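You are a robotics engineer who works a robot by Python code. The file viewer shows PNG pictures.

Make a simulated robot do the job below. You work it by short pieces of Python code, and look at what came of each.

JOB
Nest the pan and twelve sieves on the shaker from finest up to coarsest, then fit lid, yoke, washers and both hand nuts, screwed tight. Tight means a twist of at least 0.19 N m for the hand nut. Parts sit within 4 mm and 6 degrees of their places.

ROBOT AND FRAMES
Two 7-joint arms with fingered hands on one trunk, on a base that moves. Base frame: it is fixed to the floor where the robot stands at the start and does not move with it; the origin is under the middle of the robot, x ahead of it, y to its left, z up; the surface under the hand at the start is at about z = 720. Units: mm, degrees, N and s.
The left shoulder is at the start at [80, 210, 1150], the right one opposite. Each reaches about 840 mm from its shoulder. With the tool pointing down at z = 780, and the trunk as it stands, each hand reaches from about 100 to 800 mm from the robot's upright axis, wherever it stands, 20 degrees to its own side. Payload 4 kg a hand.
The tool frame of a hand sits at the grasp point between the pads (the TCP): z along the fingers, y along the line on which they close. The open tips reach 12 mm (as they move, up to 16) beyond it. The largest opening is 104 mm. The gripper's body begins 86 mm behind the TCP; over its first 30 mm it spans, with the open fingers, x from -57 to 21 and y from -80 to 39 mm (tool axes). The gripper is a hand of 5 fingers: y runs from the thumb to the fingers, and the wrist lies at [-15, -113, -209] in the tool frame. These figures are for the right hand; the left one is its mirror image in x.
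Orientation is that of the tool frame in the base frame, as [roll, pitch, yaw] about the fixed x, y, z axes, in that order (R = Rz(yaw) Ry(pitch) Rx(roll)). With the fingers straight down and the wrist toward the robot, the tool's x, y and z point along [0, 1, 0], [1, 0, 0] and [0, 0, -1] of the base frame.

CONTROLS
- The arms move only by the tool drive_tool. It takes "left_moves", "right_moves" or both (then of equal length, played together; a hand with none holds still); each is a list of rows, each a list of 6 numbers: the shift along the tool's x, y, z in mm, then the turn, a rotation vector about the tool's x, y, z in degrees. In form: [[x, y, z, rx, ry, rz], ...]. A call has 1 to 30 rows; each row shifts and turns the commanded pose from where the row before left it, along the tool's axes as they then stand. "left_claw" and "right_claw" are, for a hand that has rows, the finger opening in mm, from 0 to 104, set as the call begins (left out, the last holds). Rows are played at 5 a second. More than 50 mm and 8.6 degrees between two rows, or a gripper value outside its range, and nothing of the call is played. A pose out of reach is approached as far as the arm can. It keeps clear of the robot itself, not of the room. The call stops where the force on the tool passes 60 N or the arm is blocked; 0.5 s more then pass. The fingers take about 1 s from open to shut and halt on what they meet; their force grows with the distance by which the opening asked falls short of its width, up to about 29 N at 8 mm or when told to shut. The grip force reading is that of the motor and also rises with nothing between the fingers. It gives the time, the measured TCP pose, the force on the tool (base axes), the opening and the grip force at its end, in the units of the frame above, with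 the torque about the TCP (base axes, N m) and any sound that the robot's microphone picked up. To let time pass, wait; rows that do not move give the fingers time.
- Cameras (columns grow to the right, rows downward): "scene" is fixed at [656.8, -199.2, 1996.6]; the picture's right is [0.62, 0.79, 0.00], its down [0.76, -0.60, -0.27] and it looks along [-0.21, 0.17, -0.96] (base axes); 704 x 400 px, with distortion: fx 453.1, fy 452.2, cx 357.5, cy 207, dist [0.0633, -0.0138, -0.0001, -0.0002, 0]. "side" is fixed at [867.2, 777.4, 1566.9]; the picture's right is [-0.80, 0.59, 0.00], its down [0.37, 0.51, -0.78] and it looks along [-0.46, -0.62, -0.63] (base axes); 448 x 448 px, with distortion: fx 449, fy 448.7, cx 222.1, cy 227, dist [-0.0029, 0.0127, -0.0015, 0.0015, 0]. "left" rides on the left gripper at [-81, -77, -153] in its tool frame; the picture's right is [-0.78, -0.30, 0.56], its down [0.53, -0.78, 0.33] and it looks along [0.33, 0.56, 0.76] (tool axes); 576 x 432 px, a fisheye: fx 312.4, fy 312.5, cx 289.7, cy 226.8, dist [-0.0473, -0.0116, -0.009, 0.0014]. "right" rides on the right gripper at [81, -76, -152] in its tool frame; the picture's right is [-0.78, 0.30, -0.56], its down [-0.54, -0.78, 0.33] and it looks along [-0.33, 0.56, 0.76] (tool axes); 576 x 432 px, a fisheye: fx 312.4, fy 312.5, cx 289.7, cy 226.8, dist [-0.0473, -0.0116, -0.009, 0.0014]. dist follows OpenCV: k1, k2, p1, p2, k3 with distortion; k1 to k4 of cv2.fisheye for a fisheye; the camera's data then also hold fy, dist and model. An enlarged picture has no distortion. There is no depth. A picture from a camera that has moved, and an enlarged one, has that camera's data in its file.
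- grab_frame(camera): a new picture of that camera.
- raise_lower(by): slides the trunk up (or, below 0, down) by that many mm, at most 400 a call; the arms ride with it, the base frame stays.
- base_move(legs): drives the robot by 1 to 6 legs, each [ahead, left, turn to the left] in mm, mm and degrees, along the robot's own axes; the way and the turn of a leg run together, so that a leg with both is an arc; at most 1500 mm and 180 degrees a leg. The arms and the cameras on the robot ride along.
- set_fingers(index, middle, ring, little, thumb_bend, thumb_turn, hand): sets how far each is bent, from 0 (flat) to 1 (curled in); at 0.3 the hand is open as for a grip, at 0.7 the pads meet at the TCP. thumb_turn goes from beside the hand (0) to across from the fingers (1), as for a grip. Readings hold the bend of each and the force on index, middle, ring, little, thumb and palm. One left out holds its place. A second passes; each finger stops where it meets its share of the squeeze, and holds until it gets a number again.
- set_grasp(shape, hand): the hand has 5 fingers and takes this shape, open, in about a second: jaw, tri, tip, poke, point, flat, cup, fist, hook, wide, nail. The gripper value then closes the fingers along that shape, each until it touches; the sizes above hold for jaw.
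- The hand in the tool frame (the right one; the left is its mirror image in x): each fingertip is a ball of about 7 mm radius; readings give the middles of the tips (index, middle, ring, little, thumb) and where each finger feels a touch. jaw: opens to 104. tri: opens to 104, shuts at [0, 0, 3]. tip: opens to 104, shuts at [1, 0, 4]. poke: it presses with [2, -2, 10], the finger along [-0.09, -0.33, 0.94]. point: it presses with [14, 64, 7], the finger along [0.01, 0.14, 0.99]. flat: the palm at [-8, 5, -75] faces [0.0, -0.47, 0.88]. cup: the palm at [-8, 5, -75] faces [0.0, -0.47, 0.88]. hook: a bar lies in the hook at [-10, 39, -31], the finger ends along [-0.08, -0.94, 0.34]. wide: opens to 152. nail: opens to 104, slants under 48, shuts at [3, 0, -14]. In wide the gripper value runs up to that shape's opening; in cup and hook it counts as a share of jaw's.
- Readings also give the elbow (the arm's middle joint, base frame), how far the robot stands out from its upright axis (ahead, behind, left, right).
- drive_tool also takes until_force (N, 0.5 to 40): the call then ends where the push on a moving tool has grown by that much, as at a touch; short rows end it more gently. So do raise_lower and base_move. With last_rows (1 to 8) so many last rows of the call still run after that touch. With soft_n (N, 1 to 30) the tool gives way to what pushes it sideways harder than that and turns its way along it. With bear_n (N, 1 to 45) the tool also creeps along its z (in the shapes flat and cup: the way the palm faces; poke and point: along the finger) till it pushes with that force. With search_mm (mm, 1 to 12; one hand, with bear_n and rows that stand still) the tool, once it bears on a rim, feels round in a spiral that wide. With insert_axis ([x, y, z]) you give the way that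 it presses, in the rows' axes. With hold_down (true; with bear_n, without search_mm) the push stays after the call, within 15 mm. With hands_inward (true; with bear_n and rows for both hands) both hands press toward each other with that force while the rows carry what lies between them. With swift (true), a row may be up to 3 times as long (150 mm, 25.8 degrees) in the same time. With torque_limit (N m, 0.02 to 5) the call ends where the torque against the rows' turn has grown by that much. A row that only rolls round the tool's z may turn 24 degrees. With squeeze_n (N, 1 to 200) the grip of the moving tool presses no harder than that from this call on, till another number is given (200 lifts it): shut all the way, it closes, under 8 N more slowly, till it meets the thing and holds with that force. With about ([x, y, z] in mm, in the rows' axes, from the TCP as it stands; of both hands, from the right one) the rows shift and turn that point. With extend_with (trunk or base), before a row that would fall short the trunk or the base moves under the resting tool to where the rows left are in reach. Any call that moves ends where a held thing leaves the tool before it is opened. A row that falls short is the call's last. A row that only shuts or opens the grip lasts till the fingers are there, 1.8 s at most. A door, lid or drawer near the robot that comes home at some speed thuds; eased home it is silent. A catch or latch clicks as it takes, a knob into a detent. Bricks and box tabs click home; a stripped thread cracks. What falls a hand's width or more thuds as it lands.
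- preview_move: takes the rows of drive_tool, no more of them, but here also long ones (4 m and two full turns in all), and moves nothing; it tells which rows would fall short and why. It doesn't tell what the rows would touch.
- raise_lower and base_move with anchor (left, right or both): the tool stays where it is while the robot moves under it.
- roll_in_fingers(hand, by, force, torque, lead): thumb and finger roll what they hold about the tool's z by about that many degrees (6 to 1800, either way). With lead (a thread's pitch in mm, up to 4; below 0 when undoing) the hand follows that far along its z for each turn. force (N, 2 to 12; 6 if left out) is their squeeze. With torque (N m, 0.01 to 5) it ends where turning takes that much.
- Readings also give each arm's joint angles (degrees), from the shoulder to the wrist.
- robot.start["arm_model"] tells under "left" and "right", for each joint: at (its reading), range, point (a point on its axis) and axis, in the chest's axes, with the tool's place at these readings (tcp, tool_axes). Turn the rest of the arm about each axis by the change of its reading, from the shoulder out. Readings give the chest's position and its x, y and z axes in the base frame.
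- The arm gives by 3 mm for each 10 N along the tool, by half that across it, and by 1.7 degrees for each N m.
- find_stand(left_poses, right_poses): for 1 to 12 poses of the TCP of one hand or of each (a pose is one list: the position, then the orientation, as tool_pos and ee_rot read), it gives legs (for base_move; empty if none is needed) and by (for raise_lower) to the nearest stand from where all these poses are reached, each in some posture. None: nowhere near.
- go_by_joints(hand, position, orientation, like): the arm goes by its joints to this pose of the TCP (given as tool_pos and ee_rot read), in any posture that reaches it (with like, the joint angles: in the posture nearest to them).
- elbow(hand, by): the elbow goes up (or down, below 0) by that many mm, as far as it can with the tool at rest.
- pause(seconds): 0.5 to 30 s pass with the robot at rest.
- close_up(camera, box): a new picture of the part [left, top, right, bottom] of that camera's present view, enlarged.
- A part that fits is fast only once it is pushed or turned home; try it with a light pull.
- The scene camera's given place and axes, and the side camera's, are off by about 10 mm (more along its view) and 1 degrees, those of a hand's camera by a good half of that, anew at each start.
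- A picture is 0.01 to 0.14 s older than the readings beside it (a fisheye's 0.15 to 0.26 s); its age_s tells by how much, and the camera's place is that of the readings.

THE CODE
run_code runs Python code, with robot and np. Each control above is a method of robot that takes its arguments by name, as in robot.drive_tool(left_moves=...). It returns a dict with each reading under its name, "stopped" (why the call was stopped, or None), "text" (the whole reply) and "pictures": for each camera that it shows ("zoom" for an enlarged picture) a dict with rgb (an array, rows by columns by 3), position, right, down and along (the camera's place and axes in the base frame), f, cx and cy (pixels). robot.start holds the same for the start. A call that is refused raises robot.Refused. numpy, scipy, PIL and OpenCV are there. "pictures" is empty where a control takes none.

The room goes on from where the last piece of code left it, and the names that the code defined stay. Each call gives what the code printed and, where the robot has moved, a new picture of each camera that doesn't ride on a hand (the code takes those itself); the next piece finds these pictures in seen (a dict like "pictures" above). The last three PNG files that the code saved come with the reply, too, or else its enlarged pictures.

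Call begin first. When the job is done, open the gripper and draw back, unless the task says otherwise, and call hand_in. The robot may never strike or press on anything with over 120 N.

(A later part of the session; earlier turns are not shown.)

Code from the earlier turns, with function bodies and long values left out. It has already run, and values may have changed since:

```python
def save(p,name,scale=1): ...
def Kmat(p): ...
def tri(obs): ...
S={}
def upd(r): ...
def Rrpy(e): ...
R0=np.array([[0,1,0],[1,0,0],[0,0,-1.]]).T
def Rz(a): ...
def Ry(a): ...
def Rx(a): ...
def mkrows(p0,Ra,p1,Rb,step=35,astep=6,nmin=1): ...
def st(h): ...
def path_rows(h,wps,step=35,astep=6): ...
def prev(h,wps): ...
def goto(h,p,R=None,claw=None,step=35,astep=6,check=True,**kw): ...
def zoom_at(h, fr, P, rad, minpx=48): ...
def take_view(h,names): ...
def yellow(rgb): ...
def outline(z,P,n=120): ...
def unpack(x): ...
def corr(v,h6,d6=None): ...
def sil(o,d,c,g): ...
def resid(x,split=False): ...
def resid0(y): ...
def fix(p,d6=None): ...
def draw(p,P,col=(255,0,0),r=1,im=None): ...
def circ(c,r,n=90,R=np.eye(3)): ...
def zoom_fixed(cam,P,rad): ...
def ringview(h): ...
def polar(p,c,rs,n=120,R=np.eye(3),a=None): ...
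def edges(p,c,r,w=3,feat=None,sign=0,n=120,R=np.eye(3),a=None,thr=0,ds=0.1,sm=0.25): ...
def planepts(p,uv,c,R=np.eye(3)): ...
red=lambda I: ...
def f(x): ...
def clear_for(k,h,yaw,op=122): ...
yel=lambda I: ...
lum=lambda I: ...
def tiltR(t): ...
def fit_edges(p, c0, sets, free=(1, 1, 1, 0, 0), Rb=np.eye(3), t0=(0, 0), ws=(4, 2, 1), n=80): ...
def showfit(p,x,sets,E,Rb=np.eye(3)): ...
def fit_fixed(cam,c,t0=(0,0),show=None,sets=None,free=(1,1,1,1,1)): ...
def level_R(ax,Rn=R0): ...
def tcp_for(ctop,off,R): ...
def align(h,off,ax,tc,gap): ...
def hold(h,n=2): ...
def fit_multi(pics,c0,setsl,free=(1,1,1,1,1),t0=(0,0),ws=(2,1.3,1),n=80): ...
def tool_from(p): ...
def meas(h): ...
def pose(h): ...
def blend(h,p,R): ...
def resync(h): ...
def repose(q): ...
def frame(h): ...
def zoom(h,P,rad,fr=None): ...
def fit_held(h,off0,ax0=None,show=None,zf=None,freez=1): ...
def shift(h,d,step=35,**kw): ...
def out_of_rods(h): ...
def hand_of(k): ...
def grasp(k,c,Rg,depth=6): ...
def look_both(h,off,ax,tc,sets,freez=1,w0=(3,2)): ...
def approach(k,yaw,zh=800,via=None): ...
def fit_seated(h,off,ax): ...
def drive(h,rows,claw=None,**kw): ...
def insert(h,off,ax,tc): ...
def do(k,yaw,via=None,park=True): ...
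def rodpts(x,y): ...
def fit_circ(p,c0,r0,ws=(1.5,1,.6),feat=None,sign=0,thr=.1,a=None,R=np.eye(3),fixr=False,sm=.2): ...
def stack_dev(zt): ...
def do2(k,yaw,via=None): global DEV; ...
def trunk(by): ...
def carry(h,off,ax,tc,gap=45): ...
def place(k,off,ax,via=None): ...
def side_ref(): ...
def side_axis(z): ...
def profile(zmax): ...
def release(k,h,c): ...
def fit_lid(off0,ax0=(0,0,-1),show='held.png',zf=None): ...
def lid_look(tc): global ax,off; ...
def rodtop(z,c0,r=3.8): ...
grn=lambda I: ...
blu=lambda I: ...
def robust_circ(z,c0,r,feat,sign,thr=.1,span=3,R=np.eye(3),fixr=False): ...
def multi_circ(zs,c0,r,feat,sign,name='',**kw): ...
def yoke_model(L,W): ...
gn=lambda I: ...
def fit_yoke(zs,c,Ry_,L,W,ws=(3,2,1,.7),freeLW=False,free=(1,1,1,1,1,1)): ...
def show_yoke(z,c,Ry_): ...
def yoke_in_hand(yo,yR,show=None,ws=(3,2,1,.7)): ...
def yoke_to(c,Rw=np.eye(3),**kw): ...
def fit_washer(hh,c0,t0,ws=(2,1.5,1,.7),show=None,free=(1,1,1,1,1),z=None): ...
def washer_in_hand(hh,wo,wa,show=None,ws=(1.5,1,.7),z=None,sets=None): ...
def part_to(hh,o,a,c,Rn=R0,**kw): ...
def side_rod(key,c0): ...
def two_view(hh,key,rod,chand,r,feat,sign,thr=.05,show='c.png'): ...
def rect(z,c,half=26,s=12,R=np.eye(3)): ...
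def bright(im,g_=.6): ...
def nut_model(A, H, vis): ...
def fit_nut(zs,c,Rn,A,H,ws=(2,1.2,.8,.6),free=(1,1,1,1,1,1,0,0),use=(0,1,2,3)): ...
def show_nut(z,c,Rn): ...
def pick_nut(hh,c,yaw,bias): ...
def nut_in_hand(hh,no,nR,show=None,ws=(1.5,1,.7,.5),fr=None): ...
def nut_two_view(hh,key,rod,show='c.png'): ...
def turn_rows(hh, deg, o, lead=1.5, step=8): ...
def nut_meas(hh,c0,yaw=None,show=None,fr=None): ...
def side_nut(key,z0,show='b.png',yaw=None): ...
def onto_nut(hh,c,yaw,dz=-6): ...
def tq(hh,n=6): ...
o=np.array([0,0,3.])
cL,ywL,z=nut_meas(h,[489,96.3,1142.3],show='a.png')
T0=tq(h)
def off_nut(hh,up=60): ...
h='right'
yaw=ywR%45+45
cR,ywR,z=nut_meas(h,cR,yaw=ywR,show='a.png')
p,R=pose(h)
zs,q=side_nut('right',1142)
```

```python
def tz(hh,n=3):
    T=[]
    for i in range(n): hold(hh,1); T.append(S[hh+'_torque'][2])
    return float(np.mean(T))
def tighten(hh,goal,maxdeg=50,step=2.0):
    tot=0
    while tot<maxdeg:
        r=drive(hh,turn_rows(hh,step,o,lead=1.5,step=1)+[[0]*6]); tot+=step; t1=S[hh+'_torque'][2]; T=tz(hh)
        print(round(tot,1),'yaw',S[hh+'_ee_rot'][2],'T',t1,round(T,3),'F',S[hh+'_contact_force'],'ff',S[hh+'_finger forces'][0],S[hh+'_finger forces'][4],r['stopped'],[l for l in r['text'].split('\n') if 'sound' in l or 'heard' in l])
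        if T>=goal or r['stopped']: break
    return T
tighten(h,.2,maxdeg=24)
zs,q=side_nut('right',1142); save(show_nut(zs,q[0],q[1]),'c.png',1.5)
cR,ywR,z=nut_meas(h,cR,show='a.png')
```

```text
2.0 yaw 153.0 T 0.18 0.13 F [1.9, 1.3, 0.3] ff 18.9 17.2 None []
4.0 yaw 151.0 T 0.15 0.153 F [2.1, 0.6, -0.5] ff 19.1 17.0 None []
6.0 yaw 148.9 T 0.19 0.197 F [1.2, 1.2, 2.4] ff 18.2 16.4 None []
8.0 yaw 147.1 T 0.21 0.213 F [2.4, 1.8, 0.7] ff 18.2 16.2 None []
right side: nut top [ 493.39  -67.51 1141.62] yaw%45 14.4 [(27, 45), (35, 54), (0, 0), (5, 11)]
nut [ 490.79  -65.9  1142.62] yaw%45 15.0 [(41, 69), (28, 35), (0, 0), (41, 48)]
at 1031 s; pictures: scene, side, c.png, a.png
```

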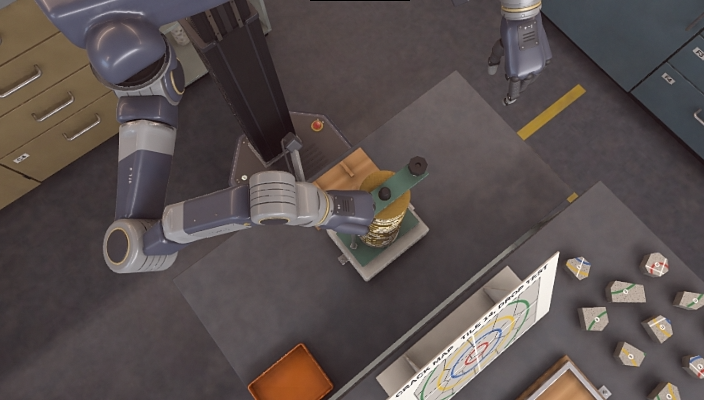

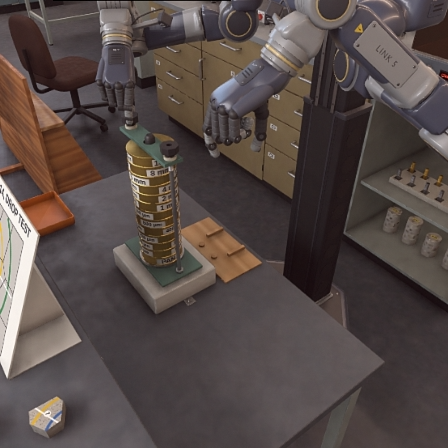

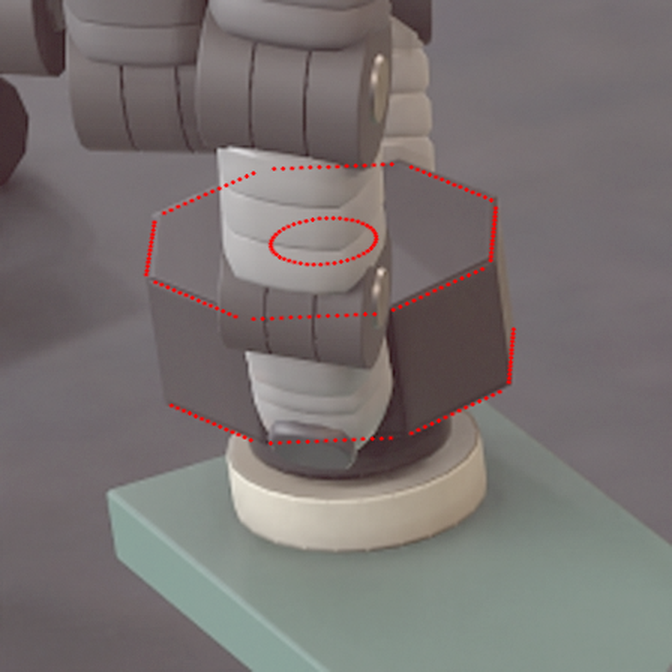

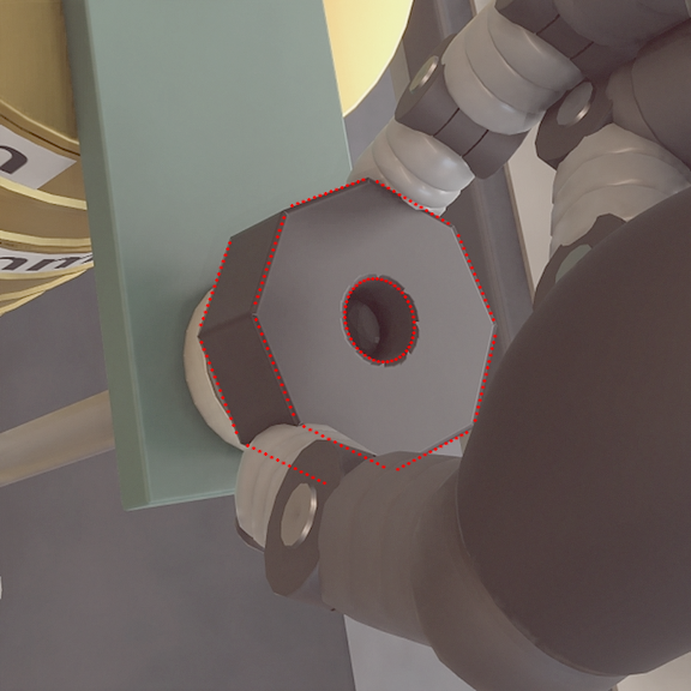

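```python
off_nut(h)
goto(h,np.array([480,-260,1220.]),Rz(40)@R0)
zs,q=side_nut('right',1142); save(show_nut(zs,q[0],q[1]),'c.png',1.5)
zs,q=side_nut('left',1142); save(show_nut(zs,q[0],q[1]),'b.png',1.5)
zs=fix(zoom_fixed('side',np.array([493,14,1110.]),85)); save(zs,'a.png',2)
```

```text
right t=1035.9 pos=[488.2, -66.1, 1199.6] rot=[179.8, -0.2, 146.7] F=[0.2, 0.0, 0.3] T=[-0.02, 0.0, 0.0] w=52.4 gf=0.0 ff=[0.1, 0.0, 0.1, 0.1, 0.0, 0.0] stop=None
right side: nut top [ 493.39  -67.51 1142.25] yaw%45 15.2 [(41, 49), (43, 53), (0, 0), (31, 48)]
left side: nut top [ 492.57   95.43 1142.18] yaw%45 36.4 [(42, 56), (32, 52), (0, 0), (38, 48)]
at 1038 s; pictures: scene, side, c.png, b.png, a.png
```

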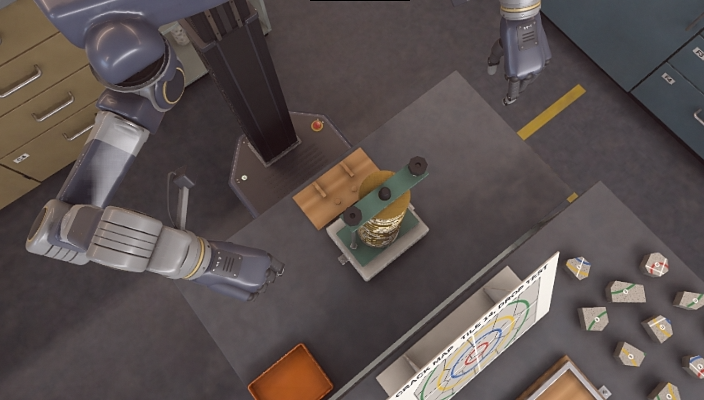

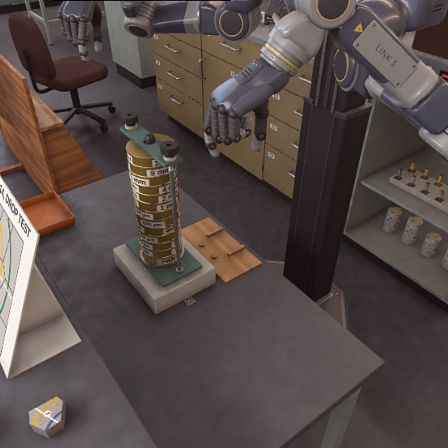

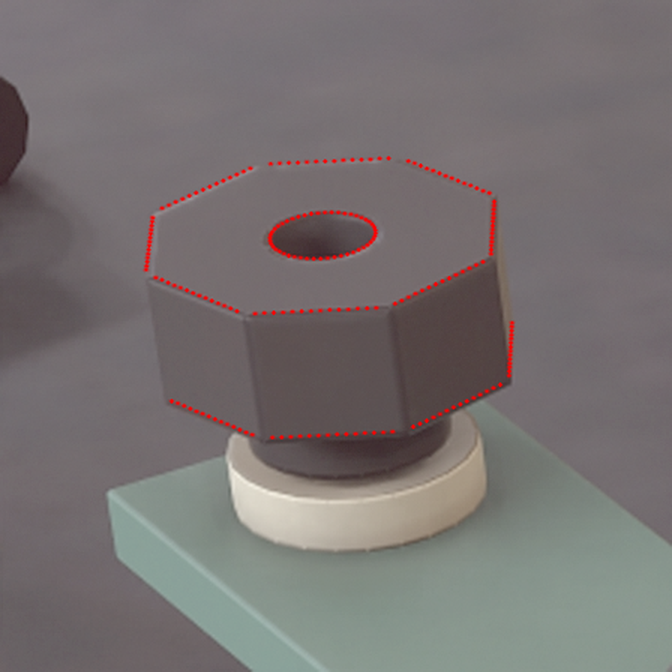

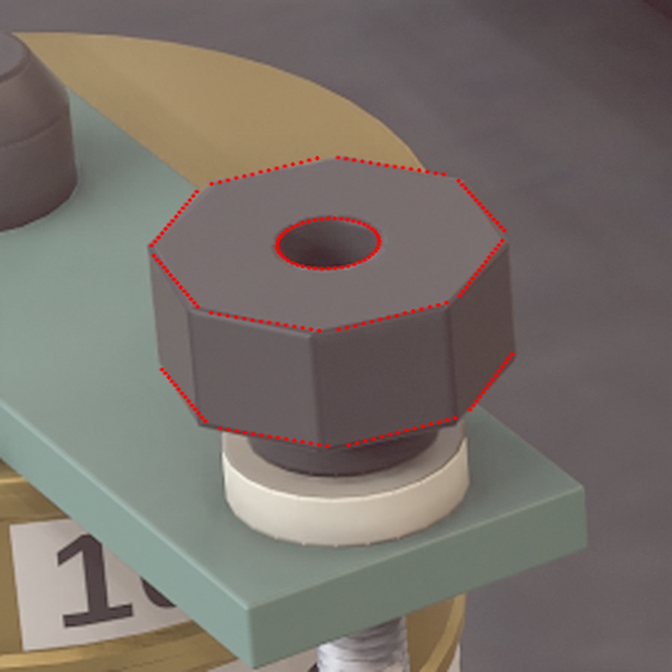

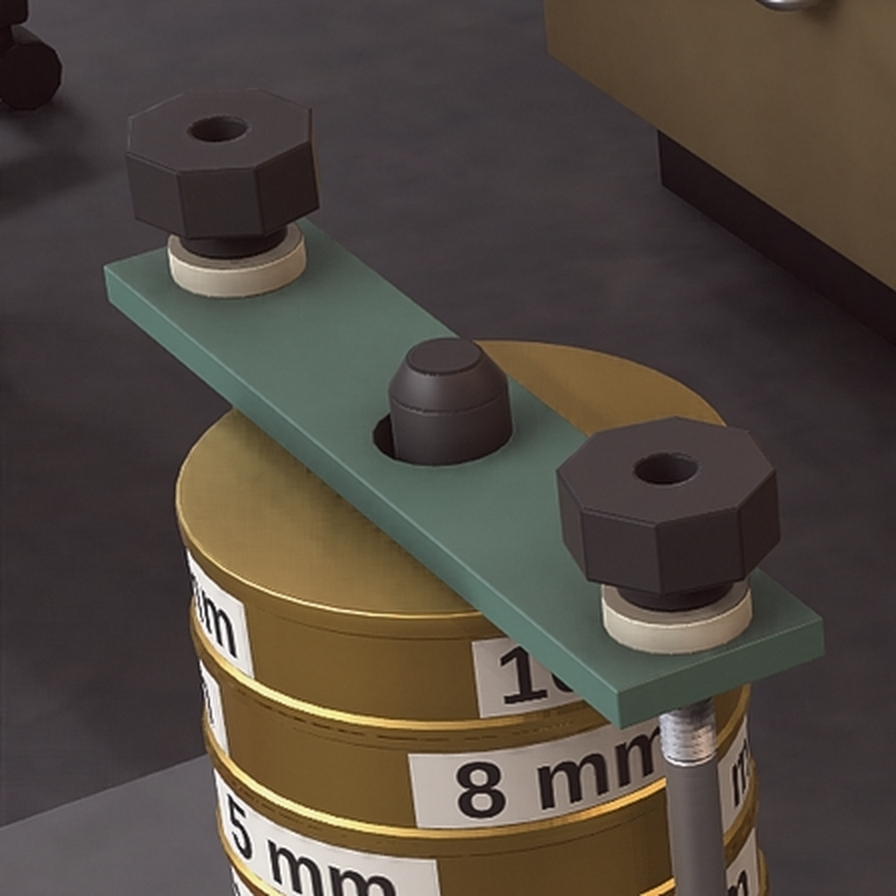

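```python
h='left'
yaw=31.5-45
goto(h,np.array([489.6,97,1215.]),Rz(yaw)@R0,claw=52); goto(h,np.array([489.6,97,1165.]),Rz(yaw)@R0,step=10); hold(h,3)
cL,ywL,z=nut_meas(h,[489.5,97,1142.3]); yaw=ywL%45-45
r=onto_nut(h,cL,yaw,dz=-6.5); print('open',tz(h))
cL,ywL,z=nut_meas(h,cL,yaw=ywL); p,R=pose(h); print('nut in tool',(cL-p)@R)
drive(h,[[0]*6]*5,0,squeeze_n=22); print(st(h),S['left_touch'])
tighten(h,.29,maxdeg=34)
cL,ywL,z=nut_meas(h,cL,show='a.png')
```

```text
nut [ 488.97   95.68 1142.31] yaw%45 31.5 [(63, 70), (42, 42), (0, 0), (37, 48)]
open 0.013333333333333334
nut [ 489.91   96.66 1141.15] yaw%45 31.6 [(66, 70), (42, 42), (0, 0), (32, 47)]
nut in tool [ 0.63 -0.37 -1.81]
left t=1049.2 pos=[490.8, 95.9, 1139.0] rot=[-179.7, -0.1, 76.7] F=[0.6, -1.1, 0.4] T=[0.02, -0.02, -0.03] w=28.3 gf=22.2 ff=[20.5, 0.0, 0.1, 0.0, 19.4, 0.1] stop=None [[-0.6, 18.7, 3.9], None, None, None, [-0.1, -18.3, 2.8]]
2.0 yaw 75.5 T 0.09 0.143 F [2.9, 3.4, -0.6] ff 19.6 19.4 None []
4.0 yaw 72.2 T -0.3 -0.267 F [2.9, -1.0, 0.1] ff 22.6 20.3 None []
6.0 yaw 70.4 T -0.2 -0.23 F [3.1, 0.8, -0.4] ff 22.4 20.0 None []
8.0 yaw 68.1 T -0.22 -0.207 F [2.6, -0.1, 0.5] ff 22.4 19.6 None []
10.0 yaw 66.5 T -0.2 -0.167 F [4.2, 0.9, -0.4] ff 22.5 19.4 None []
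12.0 yaw 64.3 T -0.08 -0.257 F [2.4, 0.7, 0.1] ff 20.0 18.0 None []
14.0 yaw 62.4 T -0.09 -0.01 F [0.0, -5.4, -0.7] ff 15.6 14.2 None []
16.0 yaw 60.5 T 0.02 0.003 F [-1.8, -8.6, 0.1] ff 20.8 19.3 None []
18.0 yaw 58.6 T 0.1 0.077 F [-4.1, -9.1, -0.3] ff 20.7 21.9 None []
20.0 yaw 56.4 T 0.12 0.11 F [-3.5, -10.8, -0.8] ff 20.5 21.6 None []
22.0 yaw 54.3 T 0.12 0.117 F [-3.9, -10.1, 0.1] ff 20.0 21.5 None []
24.0 yaw 52.6 T 0.2 0.15 F [-5.5, -9.2, -0.1] ff 19.1 21.2 None []
26.0 yaw 50.7 T 0.19 0.193 F [-5.5, -8.6, 0.0] ff 17.9 21.9 None []
28.0 yaw 48.5 T 0.21 0.21 F [-6.1, -10.0, 0.3] ff 18.6 22.2 None []
30.0 yaw 46.8 T 0.23 0.27 F [-7.2, -9.5, -0.3] ff 17.8 23.6 None []
32.0 yaw 44.6 T 0.27 0.27 F [-9.5, -8.5, 0.1] ff 18.1 23.7 None []
34.0 yaw 42.8 T 0.31 0.29 F [-8.7, -8.1, -0.1] ff 17.5 23.8 None []
nut [ 491.03   97.71 1139.76] yaw%45 20.5 [(48, 54), (28, 31), (0, 0), (17, 48)]
at 1082 s; pictures: scene, side, a.png
```

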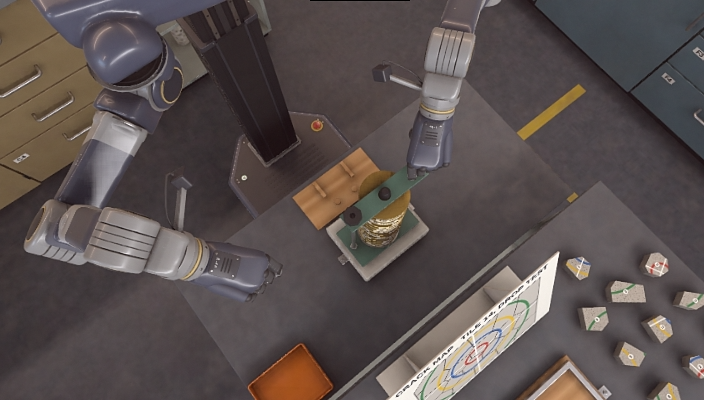

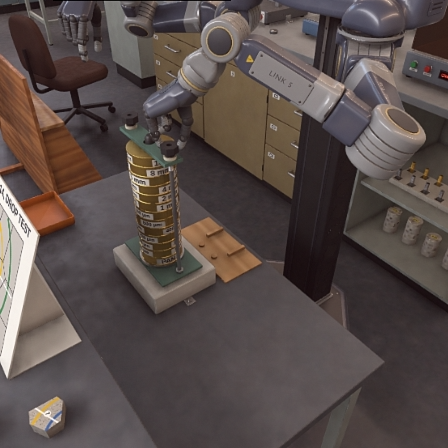

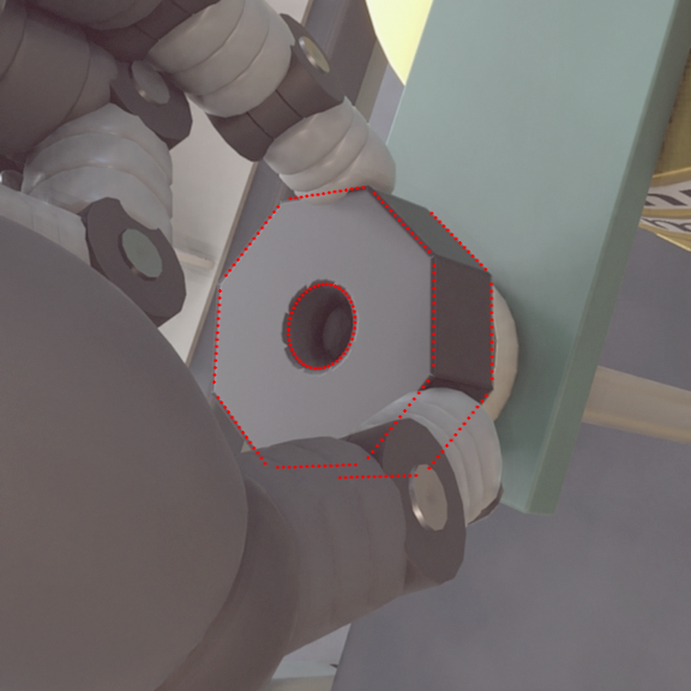

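```python
print(st(h),S['left_touch'],S['left_fingertips'])
zs,q=side_nut('left',1142); save(show_nut(zs,q[0],q[1]),'b.png',1.5)
drive(h,[[0]*6]*6,52); print(st(h),S['left_fingertips'])
cL,ywL,z=nut_meas(h,cL,show='a.png'); p,R=pose(h); print('nut in tool',(cL-p)@R)
zs,q=side_nut('left',1142); save(show_nut(zs,q[0],q[1]),'c.png',1.5)
```

```text
left t=1081.6 pos=[484.3, 91.2, 1139.2] rot=[-179.9, 0.4, 42.8] F=[-8.7, -8.1, -0.1] T=[-0.03, 0.07, 0.28] w=25.2 gf=22.3 ff=[17.5, 0.0, 0.1, 0.0, 23.8, 0.0] stop=None [[1.0, 16.8, 3.1], None, None, None, [1.8, -17.3, 3.0]] [[-0.2, 19.1, 3.0], [8.0, -1.8, -59.5], [24.7, -4.1, -65.9], [37.1, -5.2, -70.5], [-0.5, -21.3, 3.2]]
left side: nut top [ 492.57   95.43 1142.08] yaw%45 20.8 [(34, 56), (33, 55), (0, 0), (38, 48)]
left t=1085.2 pos=[480.1, 87.6, 1139.7] rot=[-179.8, 1.0, 43.4] F=[0.6, 0.1, 0.2] T=[0.0, 0.01, 0.0] w=52.4 gf=0.0 ff=[0.0, 0.0, 0.0, 0.0, 0.0, 0.1] stop=None [[-0.1, 33.0, 4.0], [9.2, -4.2, -47.5], [25.2, -7.6, -55.6], [36.8, -8.1, -62.3], [0.6, -33.7, 2.7]]
nut [ 489.59   97.26 1142.16] yaw%45 20.5 [(4, 32), (54, 56), (0, 0), (40, 47)]
nut in tool [13.35  0.03 -3.07]
left side: nut top [ 492.57   95.43 1142.13] yaw%45 22.8 [(39, 56), (38, 54), (0, 0), (36, 48)]
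at 1085 s; pictures: scene, side, b.png, a.png, c.png
```

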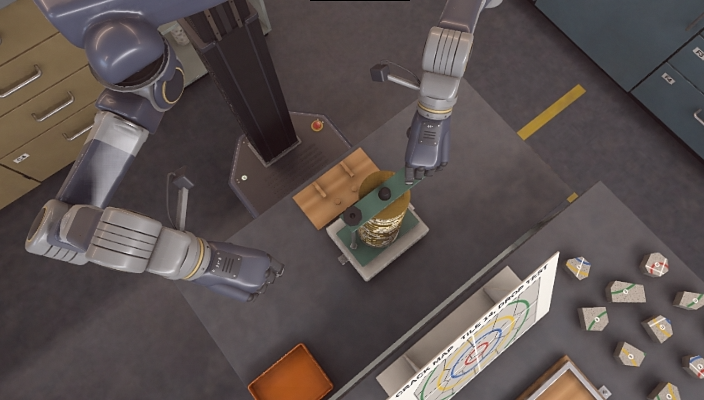

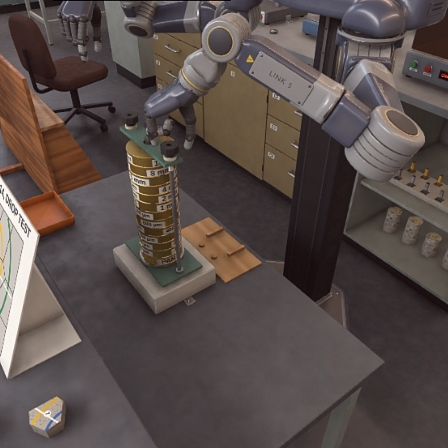

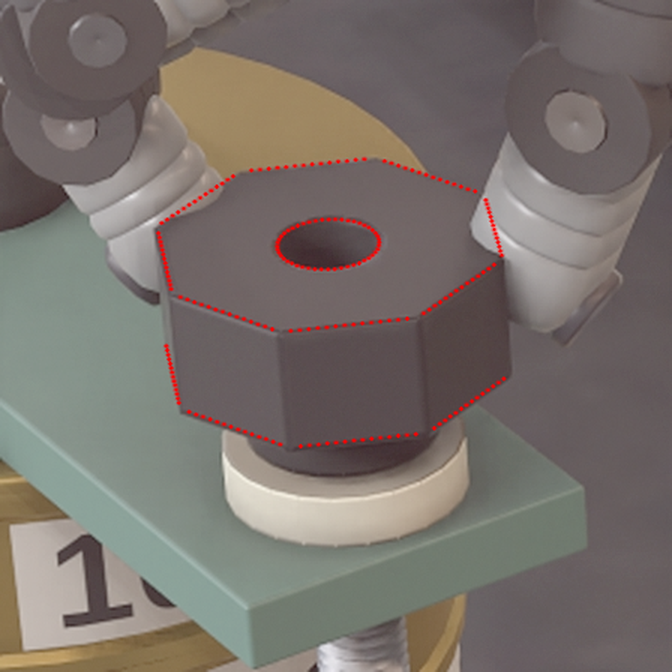

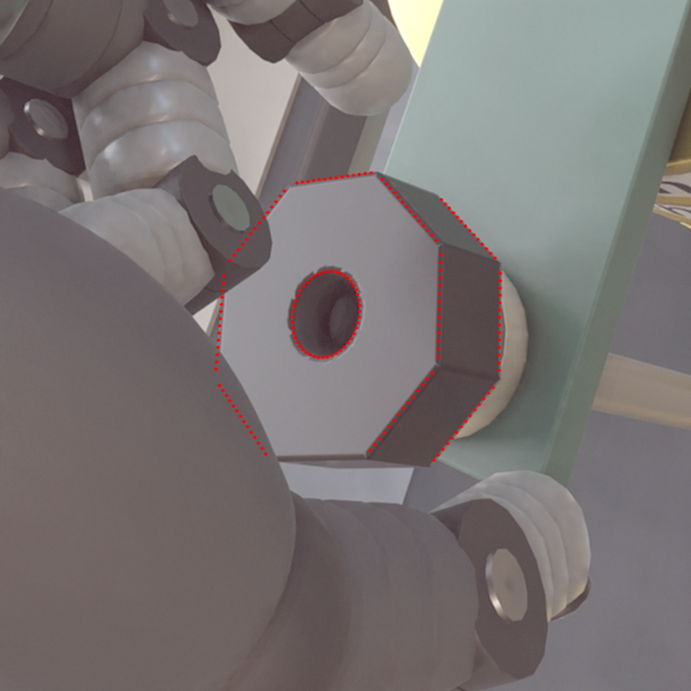

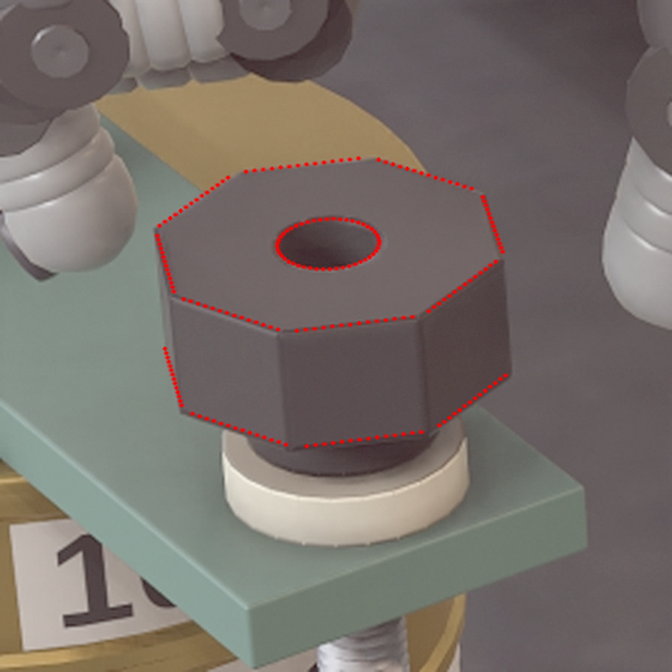

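```python
print(S['left_joint angles'],S['left_elbow'],pose(h)[0],meas(h)[0],S['chest position'],S['robot x, y, heading'])
print([(j['at'],j['range']) for j in robot.start['arm_model']['left']['joints']] if 'joints' in robot.start['arm_model']['left'] else robot.start['arm_model']['left'])
resync(h)
print(turn_rows(h,2,o,lead=1.5,step=1), o)
shift(h,[0,0,50],step=8,until_force=4); hold(h,3); print(st(h),S['left_joint angles'])
```

```text
[42.7, 87.0, -65.2, 101.4, 85.6, -78.5, 11.4] [287.5, 427.4, 1223.0] [ 479.82   88.08 1139.34] [ 480.1   87.6 1139.7] [4.2, -0.9, 1247.3] [0.0, -1.5, 0.1]
{'at': [52.03, 83.63, -28.67, 89.59, 59.4, -115.36, 13.62], 'range': [[-107.0, 107.0], [-66.0, 124.0], [-147.0, 147.0], [2.0, 147.0], [-164.0, 164.0], [-115.0, 115.0], [-172.0, 172.0]], 'point': [[77.0, 210.3, 70.2], [77.2, 210.3, 0.2], [132.3, 280.8, -9.6], [252.0, 449.7, -50.1], [282.1, 413.6, 35.9], [371.9, 370.2, 213.9], [414.2, 370.2, 158.2]], 'axis': [[-0.0024, 0.0003, 1.0], [0.7884, -0.6152, 0.0021], [-0.6117, -0.7835, 0.1096], [0.6602, -0.5819, -0.475], [-0.4403, 0.2126, -0.8723], [-0.1877, -0.9719, -0.1421], [-0.6048, 0.0004, 0.7964]], 'slides': [False, False, False, False, False, False, False], 'tcp': [486.2, 355.1, 5.1], 'tool_axes': [[0.0001, 1.0, -0.0004], [1.0, -0.0001, 0.0038], [0.0038, -0.0004, -1.0]]}
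[[-0.00011798760121430689, 0.0009267072032003604, 0.004166151417838678, 0.01745240643728356, 0.0034901197721057247, 0.9998416037420742], [-0.00011798760114992573, 0.0009267072032516265, 0.004166151418064785, 0.017452406437283536, 0.0034901197721057247, 0.999841603742075]] [0. 0. 3.]
left t=1088.7 pos=[487.1, 95.5, 1190.1] rot=[179.8, 0.2, 42.8] F=[-0.2, -0.2, -0.1] T=[0.05, 0.03, 0.02] w=52.4 gf=0.0 ff=[0.0, 0.0, 0.0, 0.1, 0.1, 0.0] stop=None [41.4, 92.2, -60.0, 96.5, 90.1, -82.7, 8.9]
at 1089 s; pictures: scene, side
```

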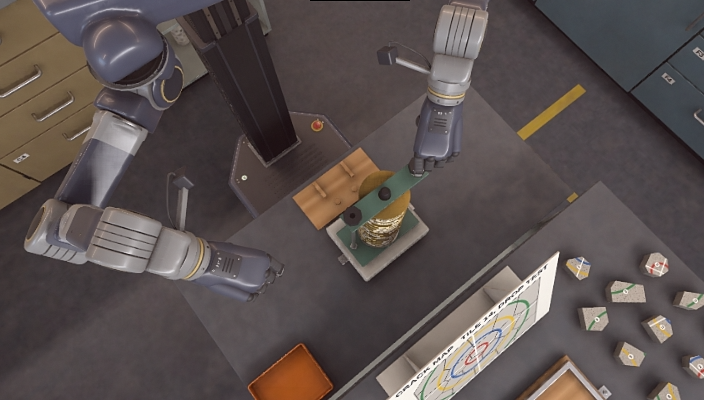

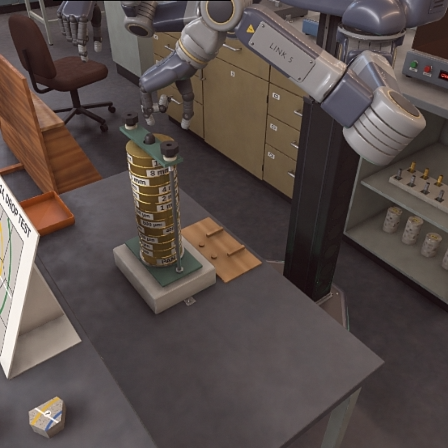

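```python
resync(h); yaw=20.5-45
goto(h,np.array([489.6,97,1190.]),Rz(yaw)@R0,claw=52); goto(h,np.array([489.6,97,1165.]),Rz(yaw)@R0,step=10); hold(h,3)
cL,ywL,z=nut_meas(h,[489.5,97,1142.3]); yaw=ywL%45-45
r=onto_nut(h,cL,yaw,dz=-6.5)
cL,ywL,z=nut_meas(h,cL,yaw=ywL); p,R=pose(h); print('nut in tool',(cL-p)@R, st(h))
drive(h,[[0]*6]*5,0,squeeze_n=18); print(st(h),S['left_touch'])
r=drive(h,turn_rows(h,14,o,lead=0,step=.7),torque_limit=.27); print(st(h),S['left_touch'],[l for l in r['text'].split('\n') if 'sound' in l])
T1=S['left_torque']; fr=frame(h); _,yw1,z=nut_meas(h,cL,show='b.png',fr=fr)
upd(robot.pause(seconds=.5)); print(st(h))
drive(h,[[0]*6]*6,52); print(st(h))
cL,ywL,z=nut_meas(h,cL,show='a.png')
```

```text
nut [ 488.94   96.69 1141.63] yaw%45 20.8 [(68, 69), (42, 42), (0, 0), (40, 48)]
nut [ 489.35   96.47 1142.07] yaw%45 20.9 [(57, 69), (40, 42), (0, 0), (25, 45)]
nut in tool [ 0.03 -0.48 -3.34] left t=1095.0 pos=[490.1, 96.0, 1138.9] rot=[179.8, 0.0, 65.6] F=[-0.2, 0.1, 0.7] T=[-0.01, 0.0, 0.0] w=52.4 gf=0.0 ff=[0.0, 0.0, 0.0, 0.1, 0.0, 0.0] stop=None
left t=1098.0 pos=[490.4, 96.5, 1138.5] rot=[179.7, 0.0, 65.9] F=[1.7, 2.6, -0.3] T=[-0.01, -0.04, 0.07] w=29.6 gf=18.2 ff=[17.1, 0.0, 0.1, 0.0, 17.0, 0.0] stop=None [[-1.1, 17.8, 4.0], None, None, None, [-1.4, -17.1, 3.6]]
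left t=1104.3 pos=[490.4, 96.2, 1138.7] rot=[-180.0, 0.0, 52.7] F=[1.1, 1.2, 0.2] T=[0.04, -0.04, 0.36] w=28.3 gf=18.1 ff=[18.0, 0.0, 0.0, 0.0, 18.0, 0.0] stop=None [[-0.6, 17.4, 4.3], None, None, None, [-0.6, -17.6, 3.3]] []
nut [ 489.04   95.88 1142.22] yaw%45 16.4 [(46, 68), (35, 38), (0, 0), (36, 46)]
left t=1104.8 pos=[490.4, 96.0, 1138.6] rot=[-180.0, 0.0, 52.7] F=[0.5, 1.4, -0.6] T=[0.03, -0.03, 0.32] w=28.8 gf=18.2 ff=[18.1, 0.1, 0.0, 0.1, 18.2, 0.0] stop=None
left t=1107.0 pos=[489.3, 96.3, 1137.9] rot=[-179.9, -0.1, 52.0] F=[-0.7, 0.1, 0.0] T=[-0.03, 0.03, -0.03] w=53.1 gf=0.1 ff=[0.1, 0.0, 0.0, 0.1, 0.0, 0.0] stop=None
nut [ 490.02   96.93 1140.44] yaw%45 15.6 [(59, 70), (40, 42), (0, 0), (18, 48)]
at 1107 s; pictures: scene, side, b.png, a.png
```

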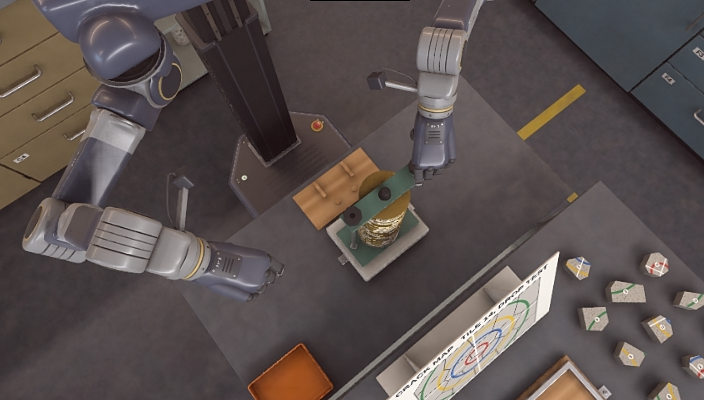

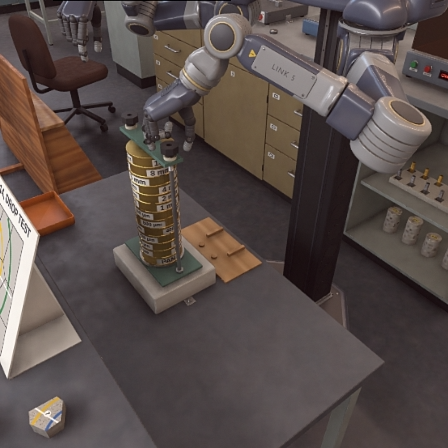

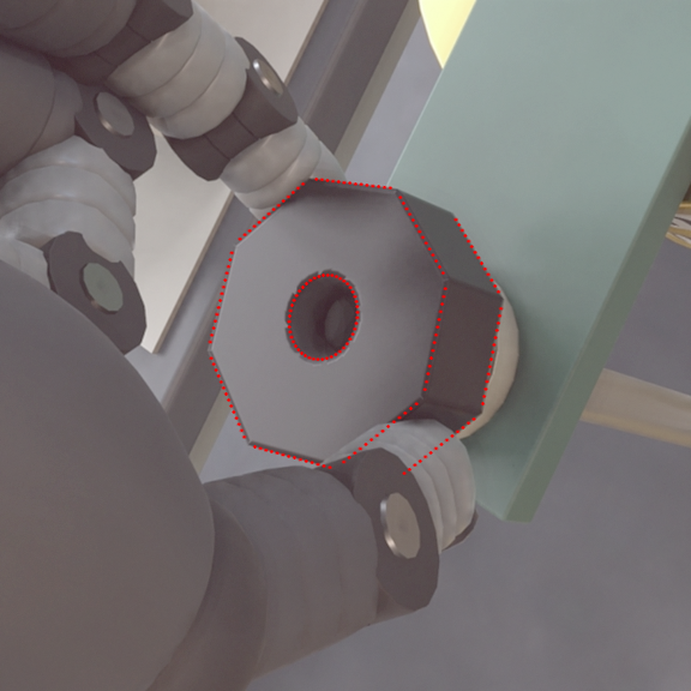

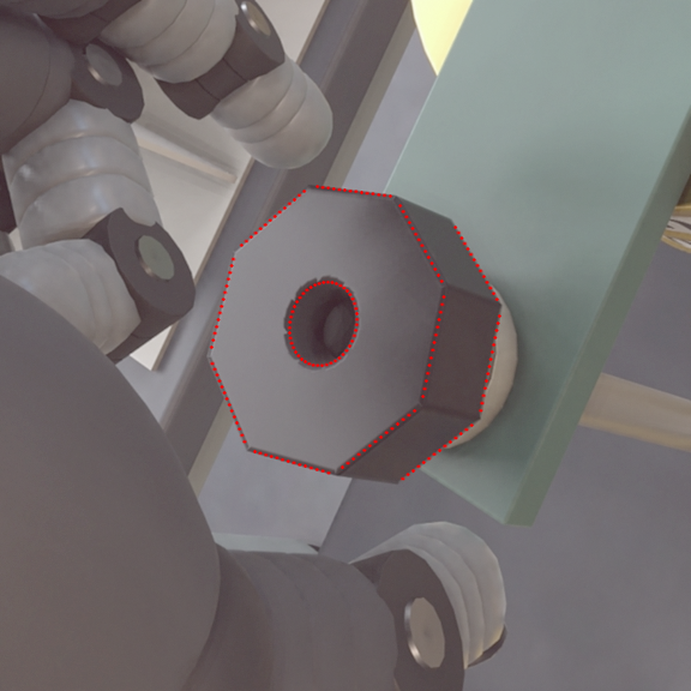

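```python
shift(h,[0,0,65],step=10,until_force=4); print(st(h))
goto(h,np.array([470,300,1220.]),Rz(-20)@R0)
h='right'; yaw=15+45
goto(h,np.array([490,-66,1215.]),Rz(yaw)@R0,claw=52); goto(h,np.array([490,-66,1165.]),Rz(yaw)@R0,step=10); hold(h,3)
cR,ywR,z=nut_meas(h,[490,-66,1142.8]); yaw=ywR%45+45
r=onto_nut(h,cR,yaw,dz=-6.5)
cR,ywR,z=nut_meas(h,cR,yaw=ywR); p,R=pose(h); print('nut in tool',(cR-p)@R, st(h))
drive(h,[[0]*6]*5,0,squeeze_n=18); print(st(h),S['right_touch'])
r=drive(h,turn_rows(h,16,o,lead=0,step=.7),torque_limit=.28); print(st(h),S['right_touch'],[l for l in r['text'].split('\n') if 'sound' in l])
fr=frame(h); _,yw1,z=nut_meas(h,cR,show='b.png',fr=fr)
upd(robot.pause(seconds=.5)); print(st(h))
drive(h,[[0]*6]*6,52); print(st(h))
cR,ywR,z=nut_meas(h,cR,show='a.png')
```

```text
left t=1110.6 pos=[488.9, 97.5, 1203.1] rot=[-179.9, -0.1, 52.0] F=[-0.3, -0.9, 0.4] T=[-0.01, -0.02, 0.03] w=53.1 gf=0.0 ff=[0.0, 0.0, 0.1, 0.0, 0.0, 0.0] stop=None
nut [ 489.92  -65.19 1142.96] yaw%45 16.0 [(70, 70), (40, 42), (0, 0), (44, 48)]
nut [ 490.46  -65.99 1142.76] yaw%45 16.0 [(38, 70), (40, 42), (0, 0), (40, 47)]
nut in tool [-0.48  1.05 -3.02] right t=1120.7 pos=[490.3, -66.7, 1140.3] rot=[180.0, 0.0, 150.8] F=[0.1, -0.5, -0.1] T=[0.01, 0.0, 0.0] w=52.4 gf=0.0 ff=[0.0, 0.1, 0.0, 0.0, 0.0, 0.1] stop=None
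right t=1123.1 pos=[489.0, -65.1, 1140.8] rot=[180.0, 0.0, 150.8] F=[0.4, 1.8, 1.1] T=[-0.03, 0.01, 0.04] w=28.2 gf=18.5 ff=[17.2, 0.1, 0.0, 0.0, 15.6, 0.0] stop=None [[-0.3, 16.4, 4.4], None, None, None, [-0.4, -18.9, 2.8]]
right t=1129.2 pos=[488.9, -65.0, 1140.8] rot=[179.8, -0.2, 139.8] F=[0.6, 1.4, 0.5] T=[0.05, 0.01, 0.26] w=26.6 gf=17.9 ff=[18.4, 0.0, 0.1, 0.1, 16.8, 0.0] stop=stopped in row 19 (right hand): the torque grew by the amount asked; the commanded pose is now the measured one [[-1.1, 16.8, 4.1], None, None, None, [0.2, -17.9, 3.2]] []
nut [ 491.61  -65.07 1141.76] yaw%45 9.7 [(49, 67), (27, 33), (0, 0), (19, 48)]
right t=1129.7 pos=[488.9, -65.0, 1140.8] rot=[179.8, -0.2, 139.8] F=[-0.3, 1.5, 0.7] T=[0.04, 0.0, 0.32] w=26.6 gf=18.4 ff=[18.5, 0.0, 0.0, 0.0, 16.7, 0.1] stop=None
right t=1131.9 pos=[488.9, -65.3, 1140.7] rot=[179.7, -0.2, 139.3] F=[-0.7, 0.4, 0.6] T=[0.01, 0.03, 0.0] w=52.0 gf=0.0 ff=[0.0, 0.0, 0.1, 0.0, 0.0, 0.1] stop=None
nut [ 490.92  -65.16 1142.3 ] yaw%45 9.9 [(59, 70), (40, 42), (0, 0), (20, 48)]
at 1132 s; pictures: scene, side, b.png, a.png
```

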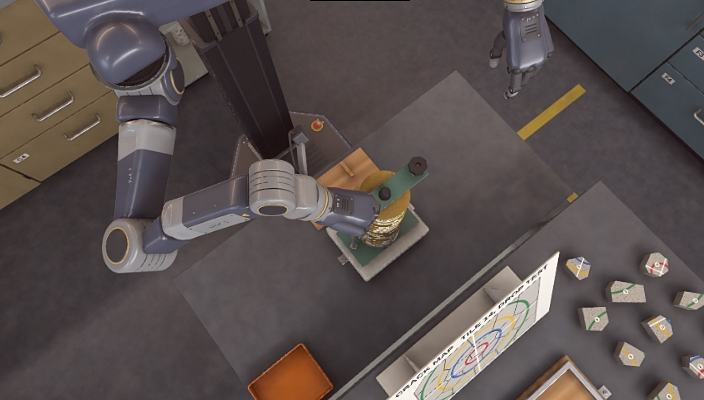

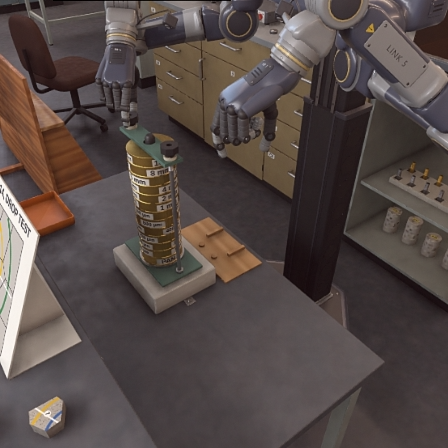

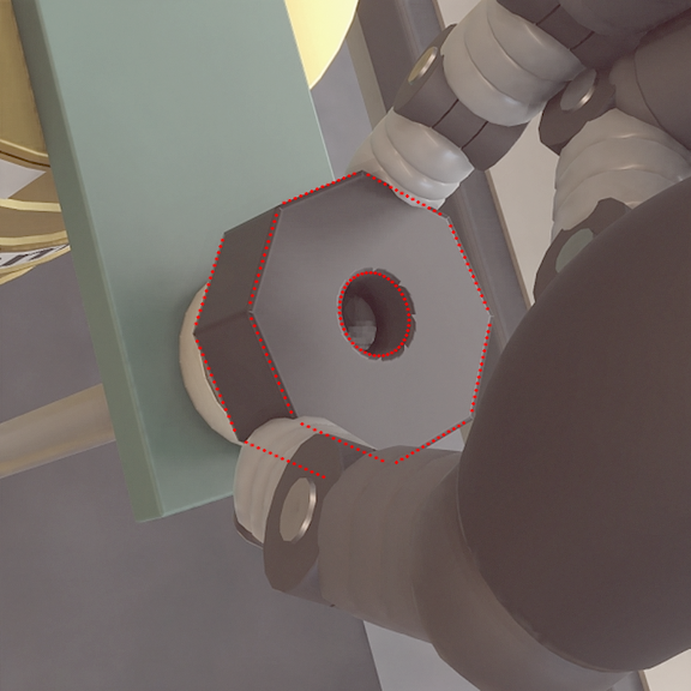

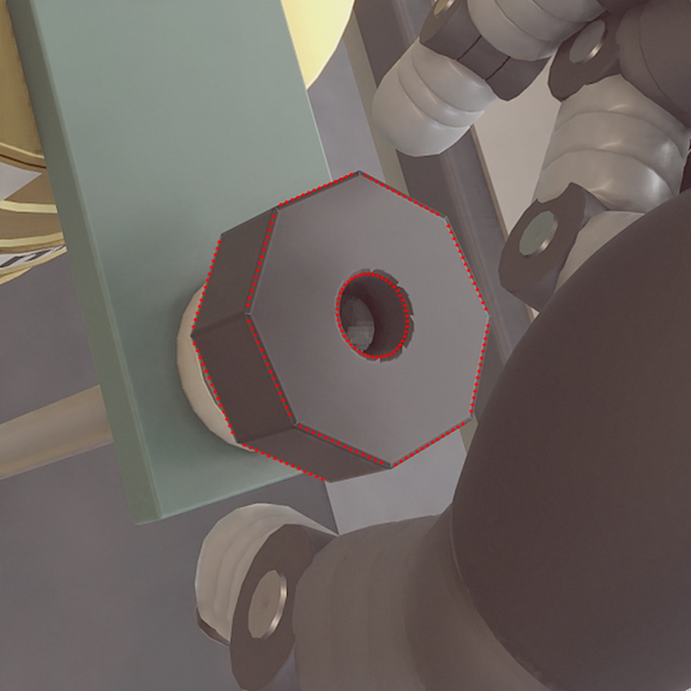

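```python
shift(h,[0,0,65],step=10,until_force=4); print(st(h))
goto(h,np.array([450,-300,1220.]),Rz(30)@R0)
zs,q=side_nut('right',1142); zs,q=side_nut('left',1142)
zs=fix(zoom_fixed('side',np.array([493,14,1110.]),85)); save(zs,'a.png',2)
im,lat=profile(1150); save(im,'b.png',.75)
zc=fix(zoom_fixed('scene',np.array([490,14,1000.]),150)); save(zc,'c.png',1.5)
```

```text
right t=1135.2 pos=[488.1, -67.1, 1205.3] rot=[179.8, -0.2, 139.3] F=[-0.3, 0.1, 1.0] T=[0.03, 0.02, 0.03] w=52.0 gf=0.0 ff=[0.0, 0.0, 0.0, 0.0, 0.0, 0.0] stop=None
right side: nut top [ 493.39  -67.51 1142.2 ] yaw%45 9.9 [(41, 52), (48, 56), (0, 0), (32, 48)]
left side: nut top [ 492.57   95.43 1142.12] yaw%45 18.5 [(45, 56), (33, 53), (0, 0), (38, 48)]
at 1137 s; pictures: scene, side, a.png, b.png, c.png
```

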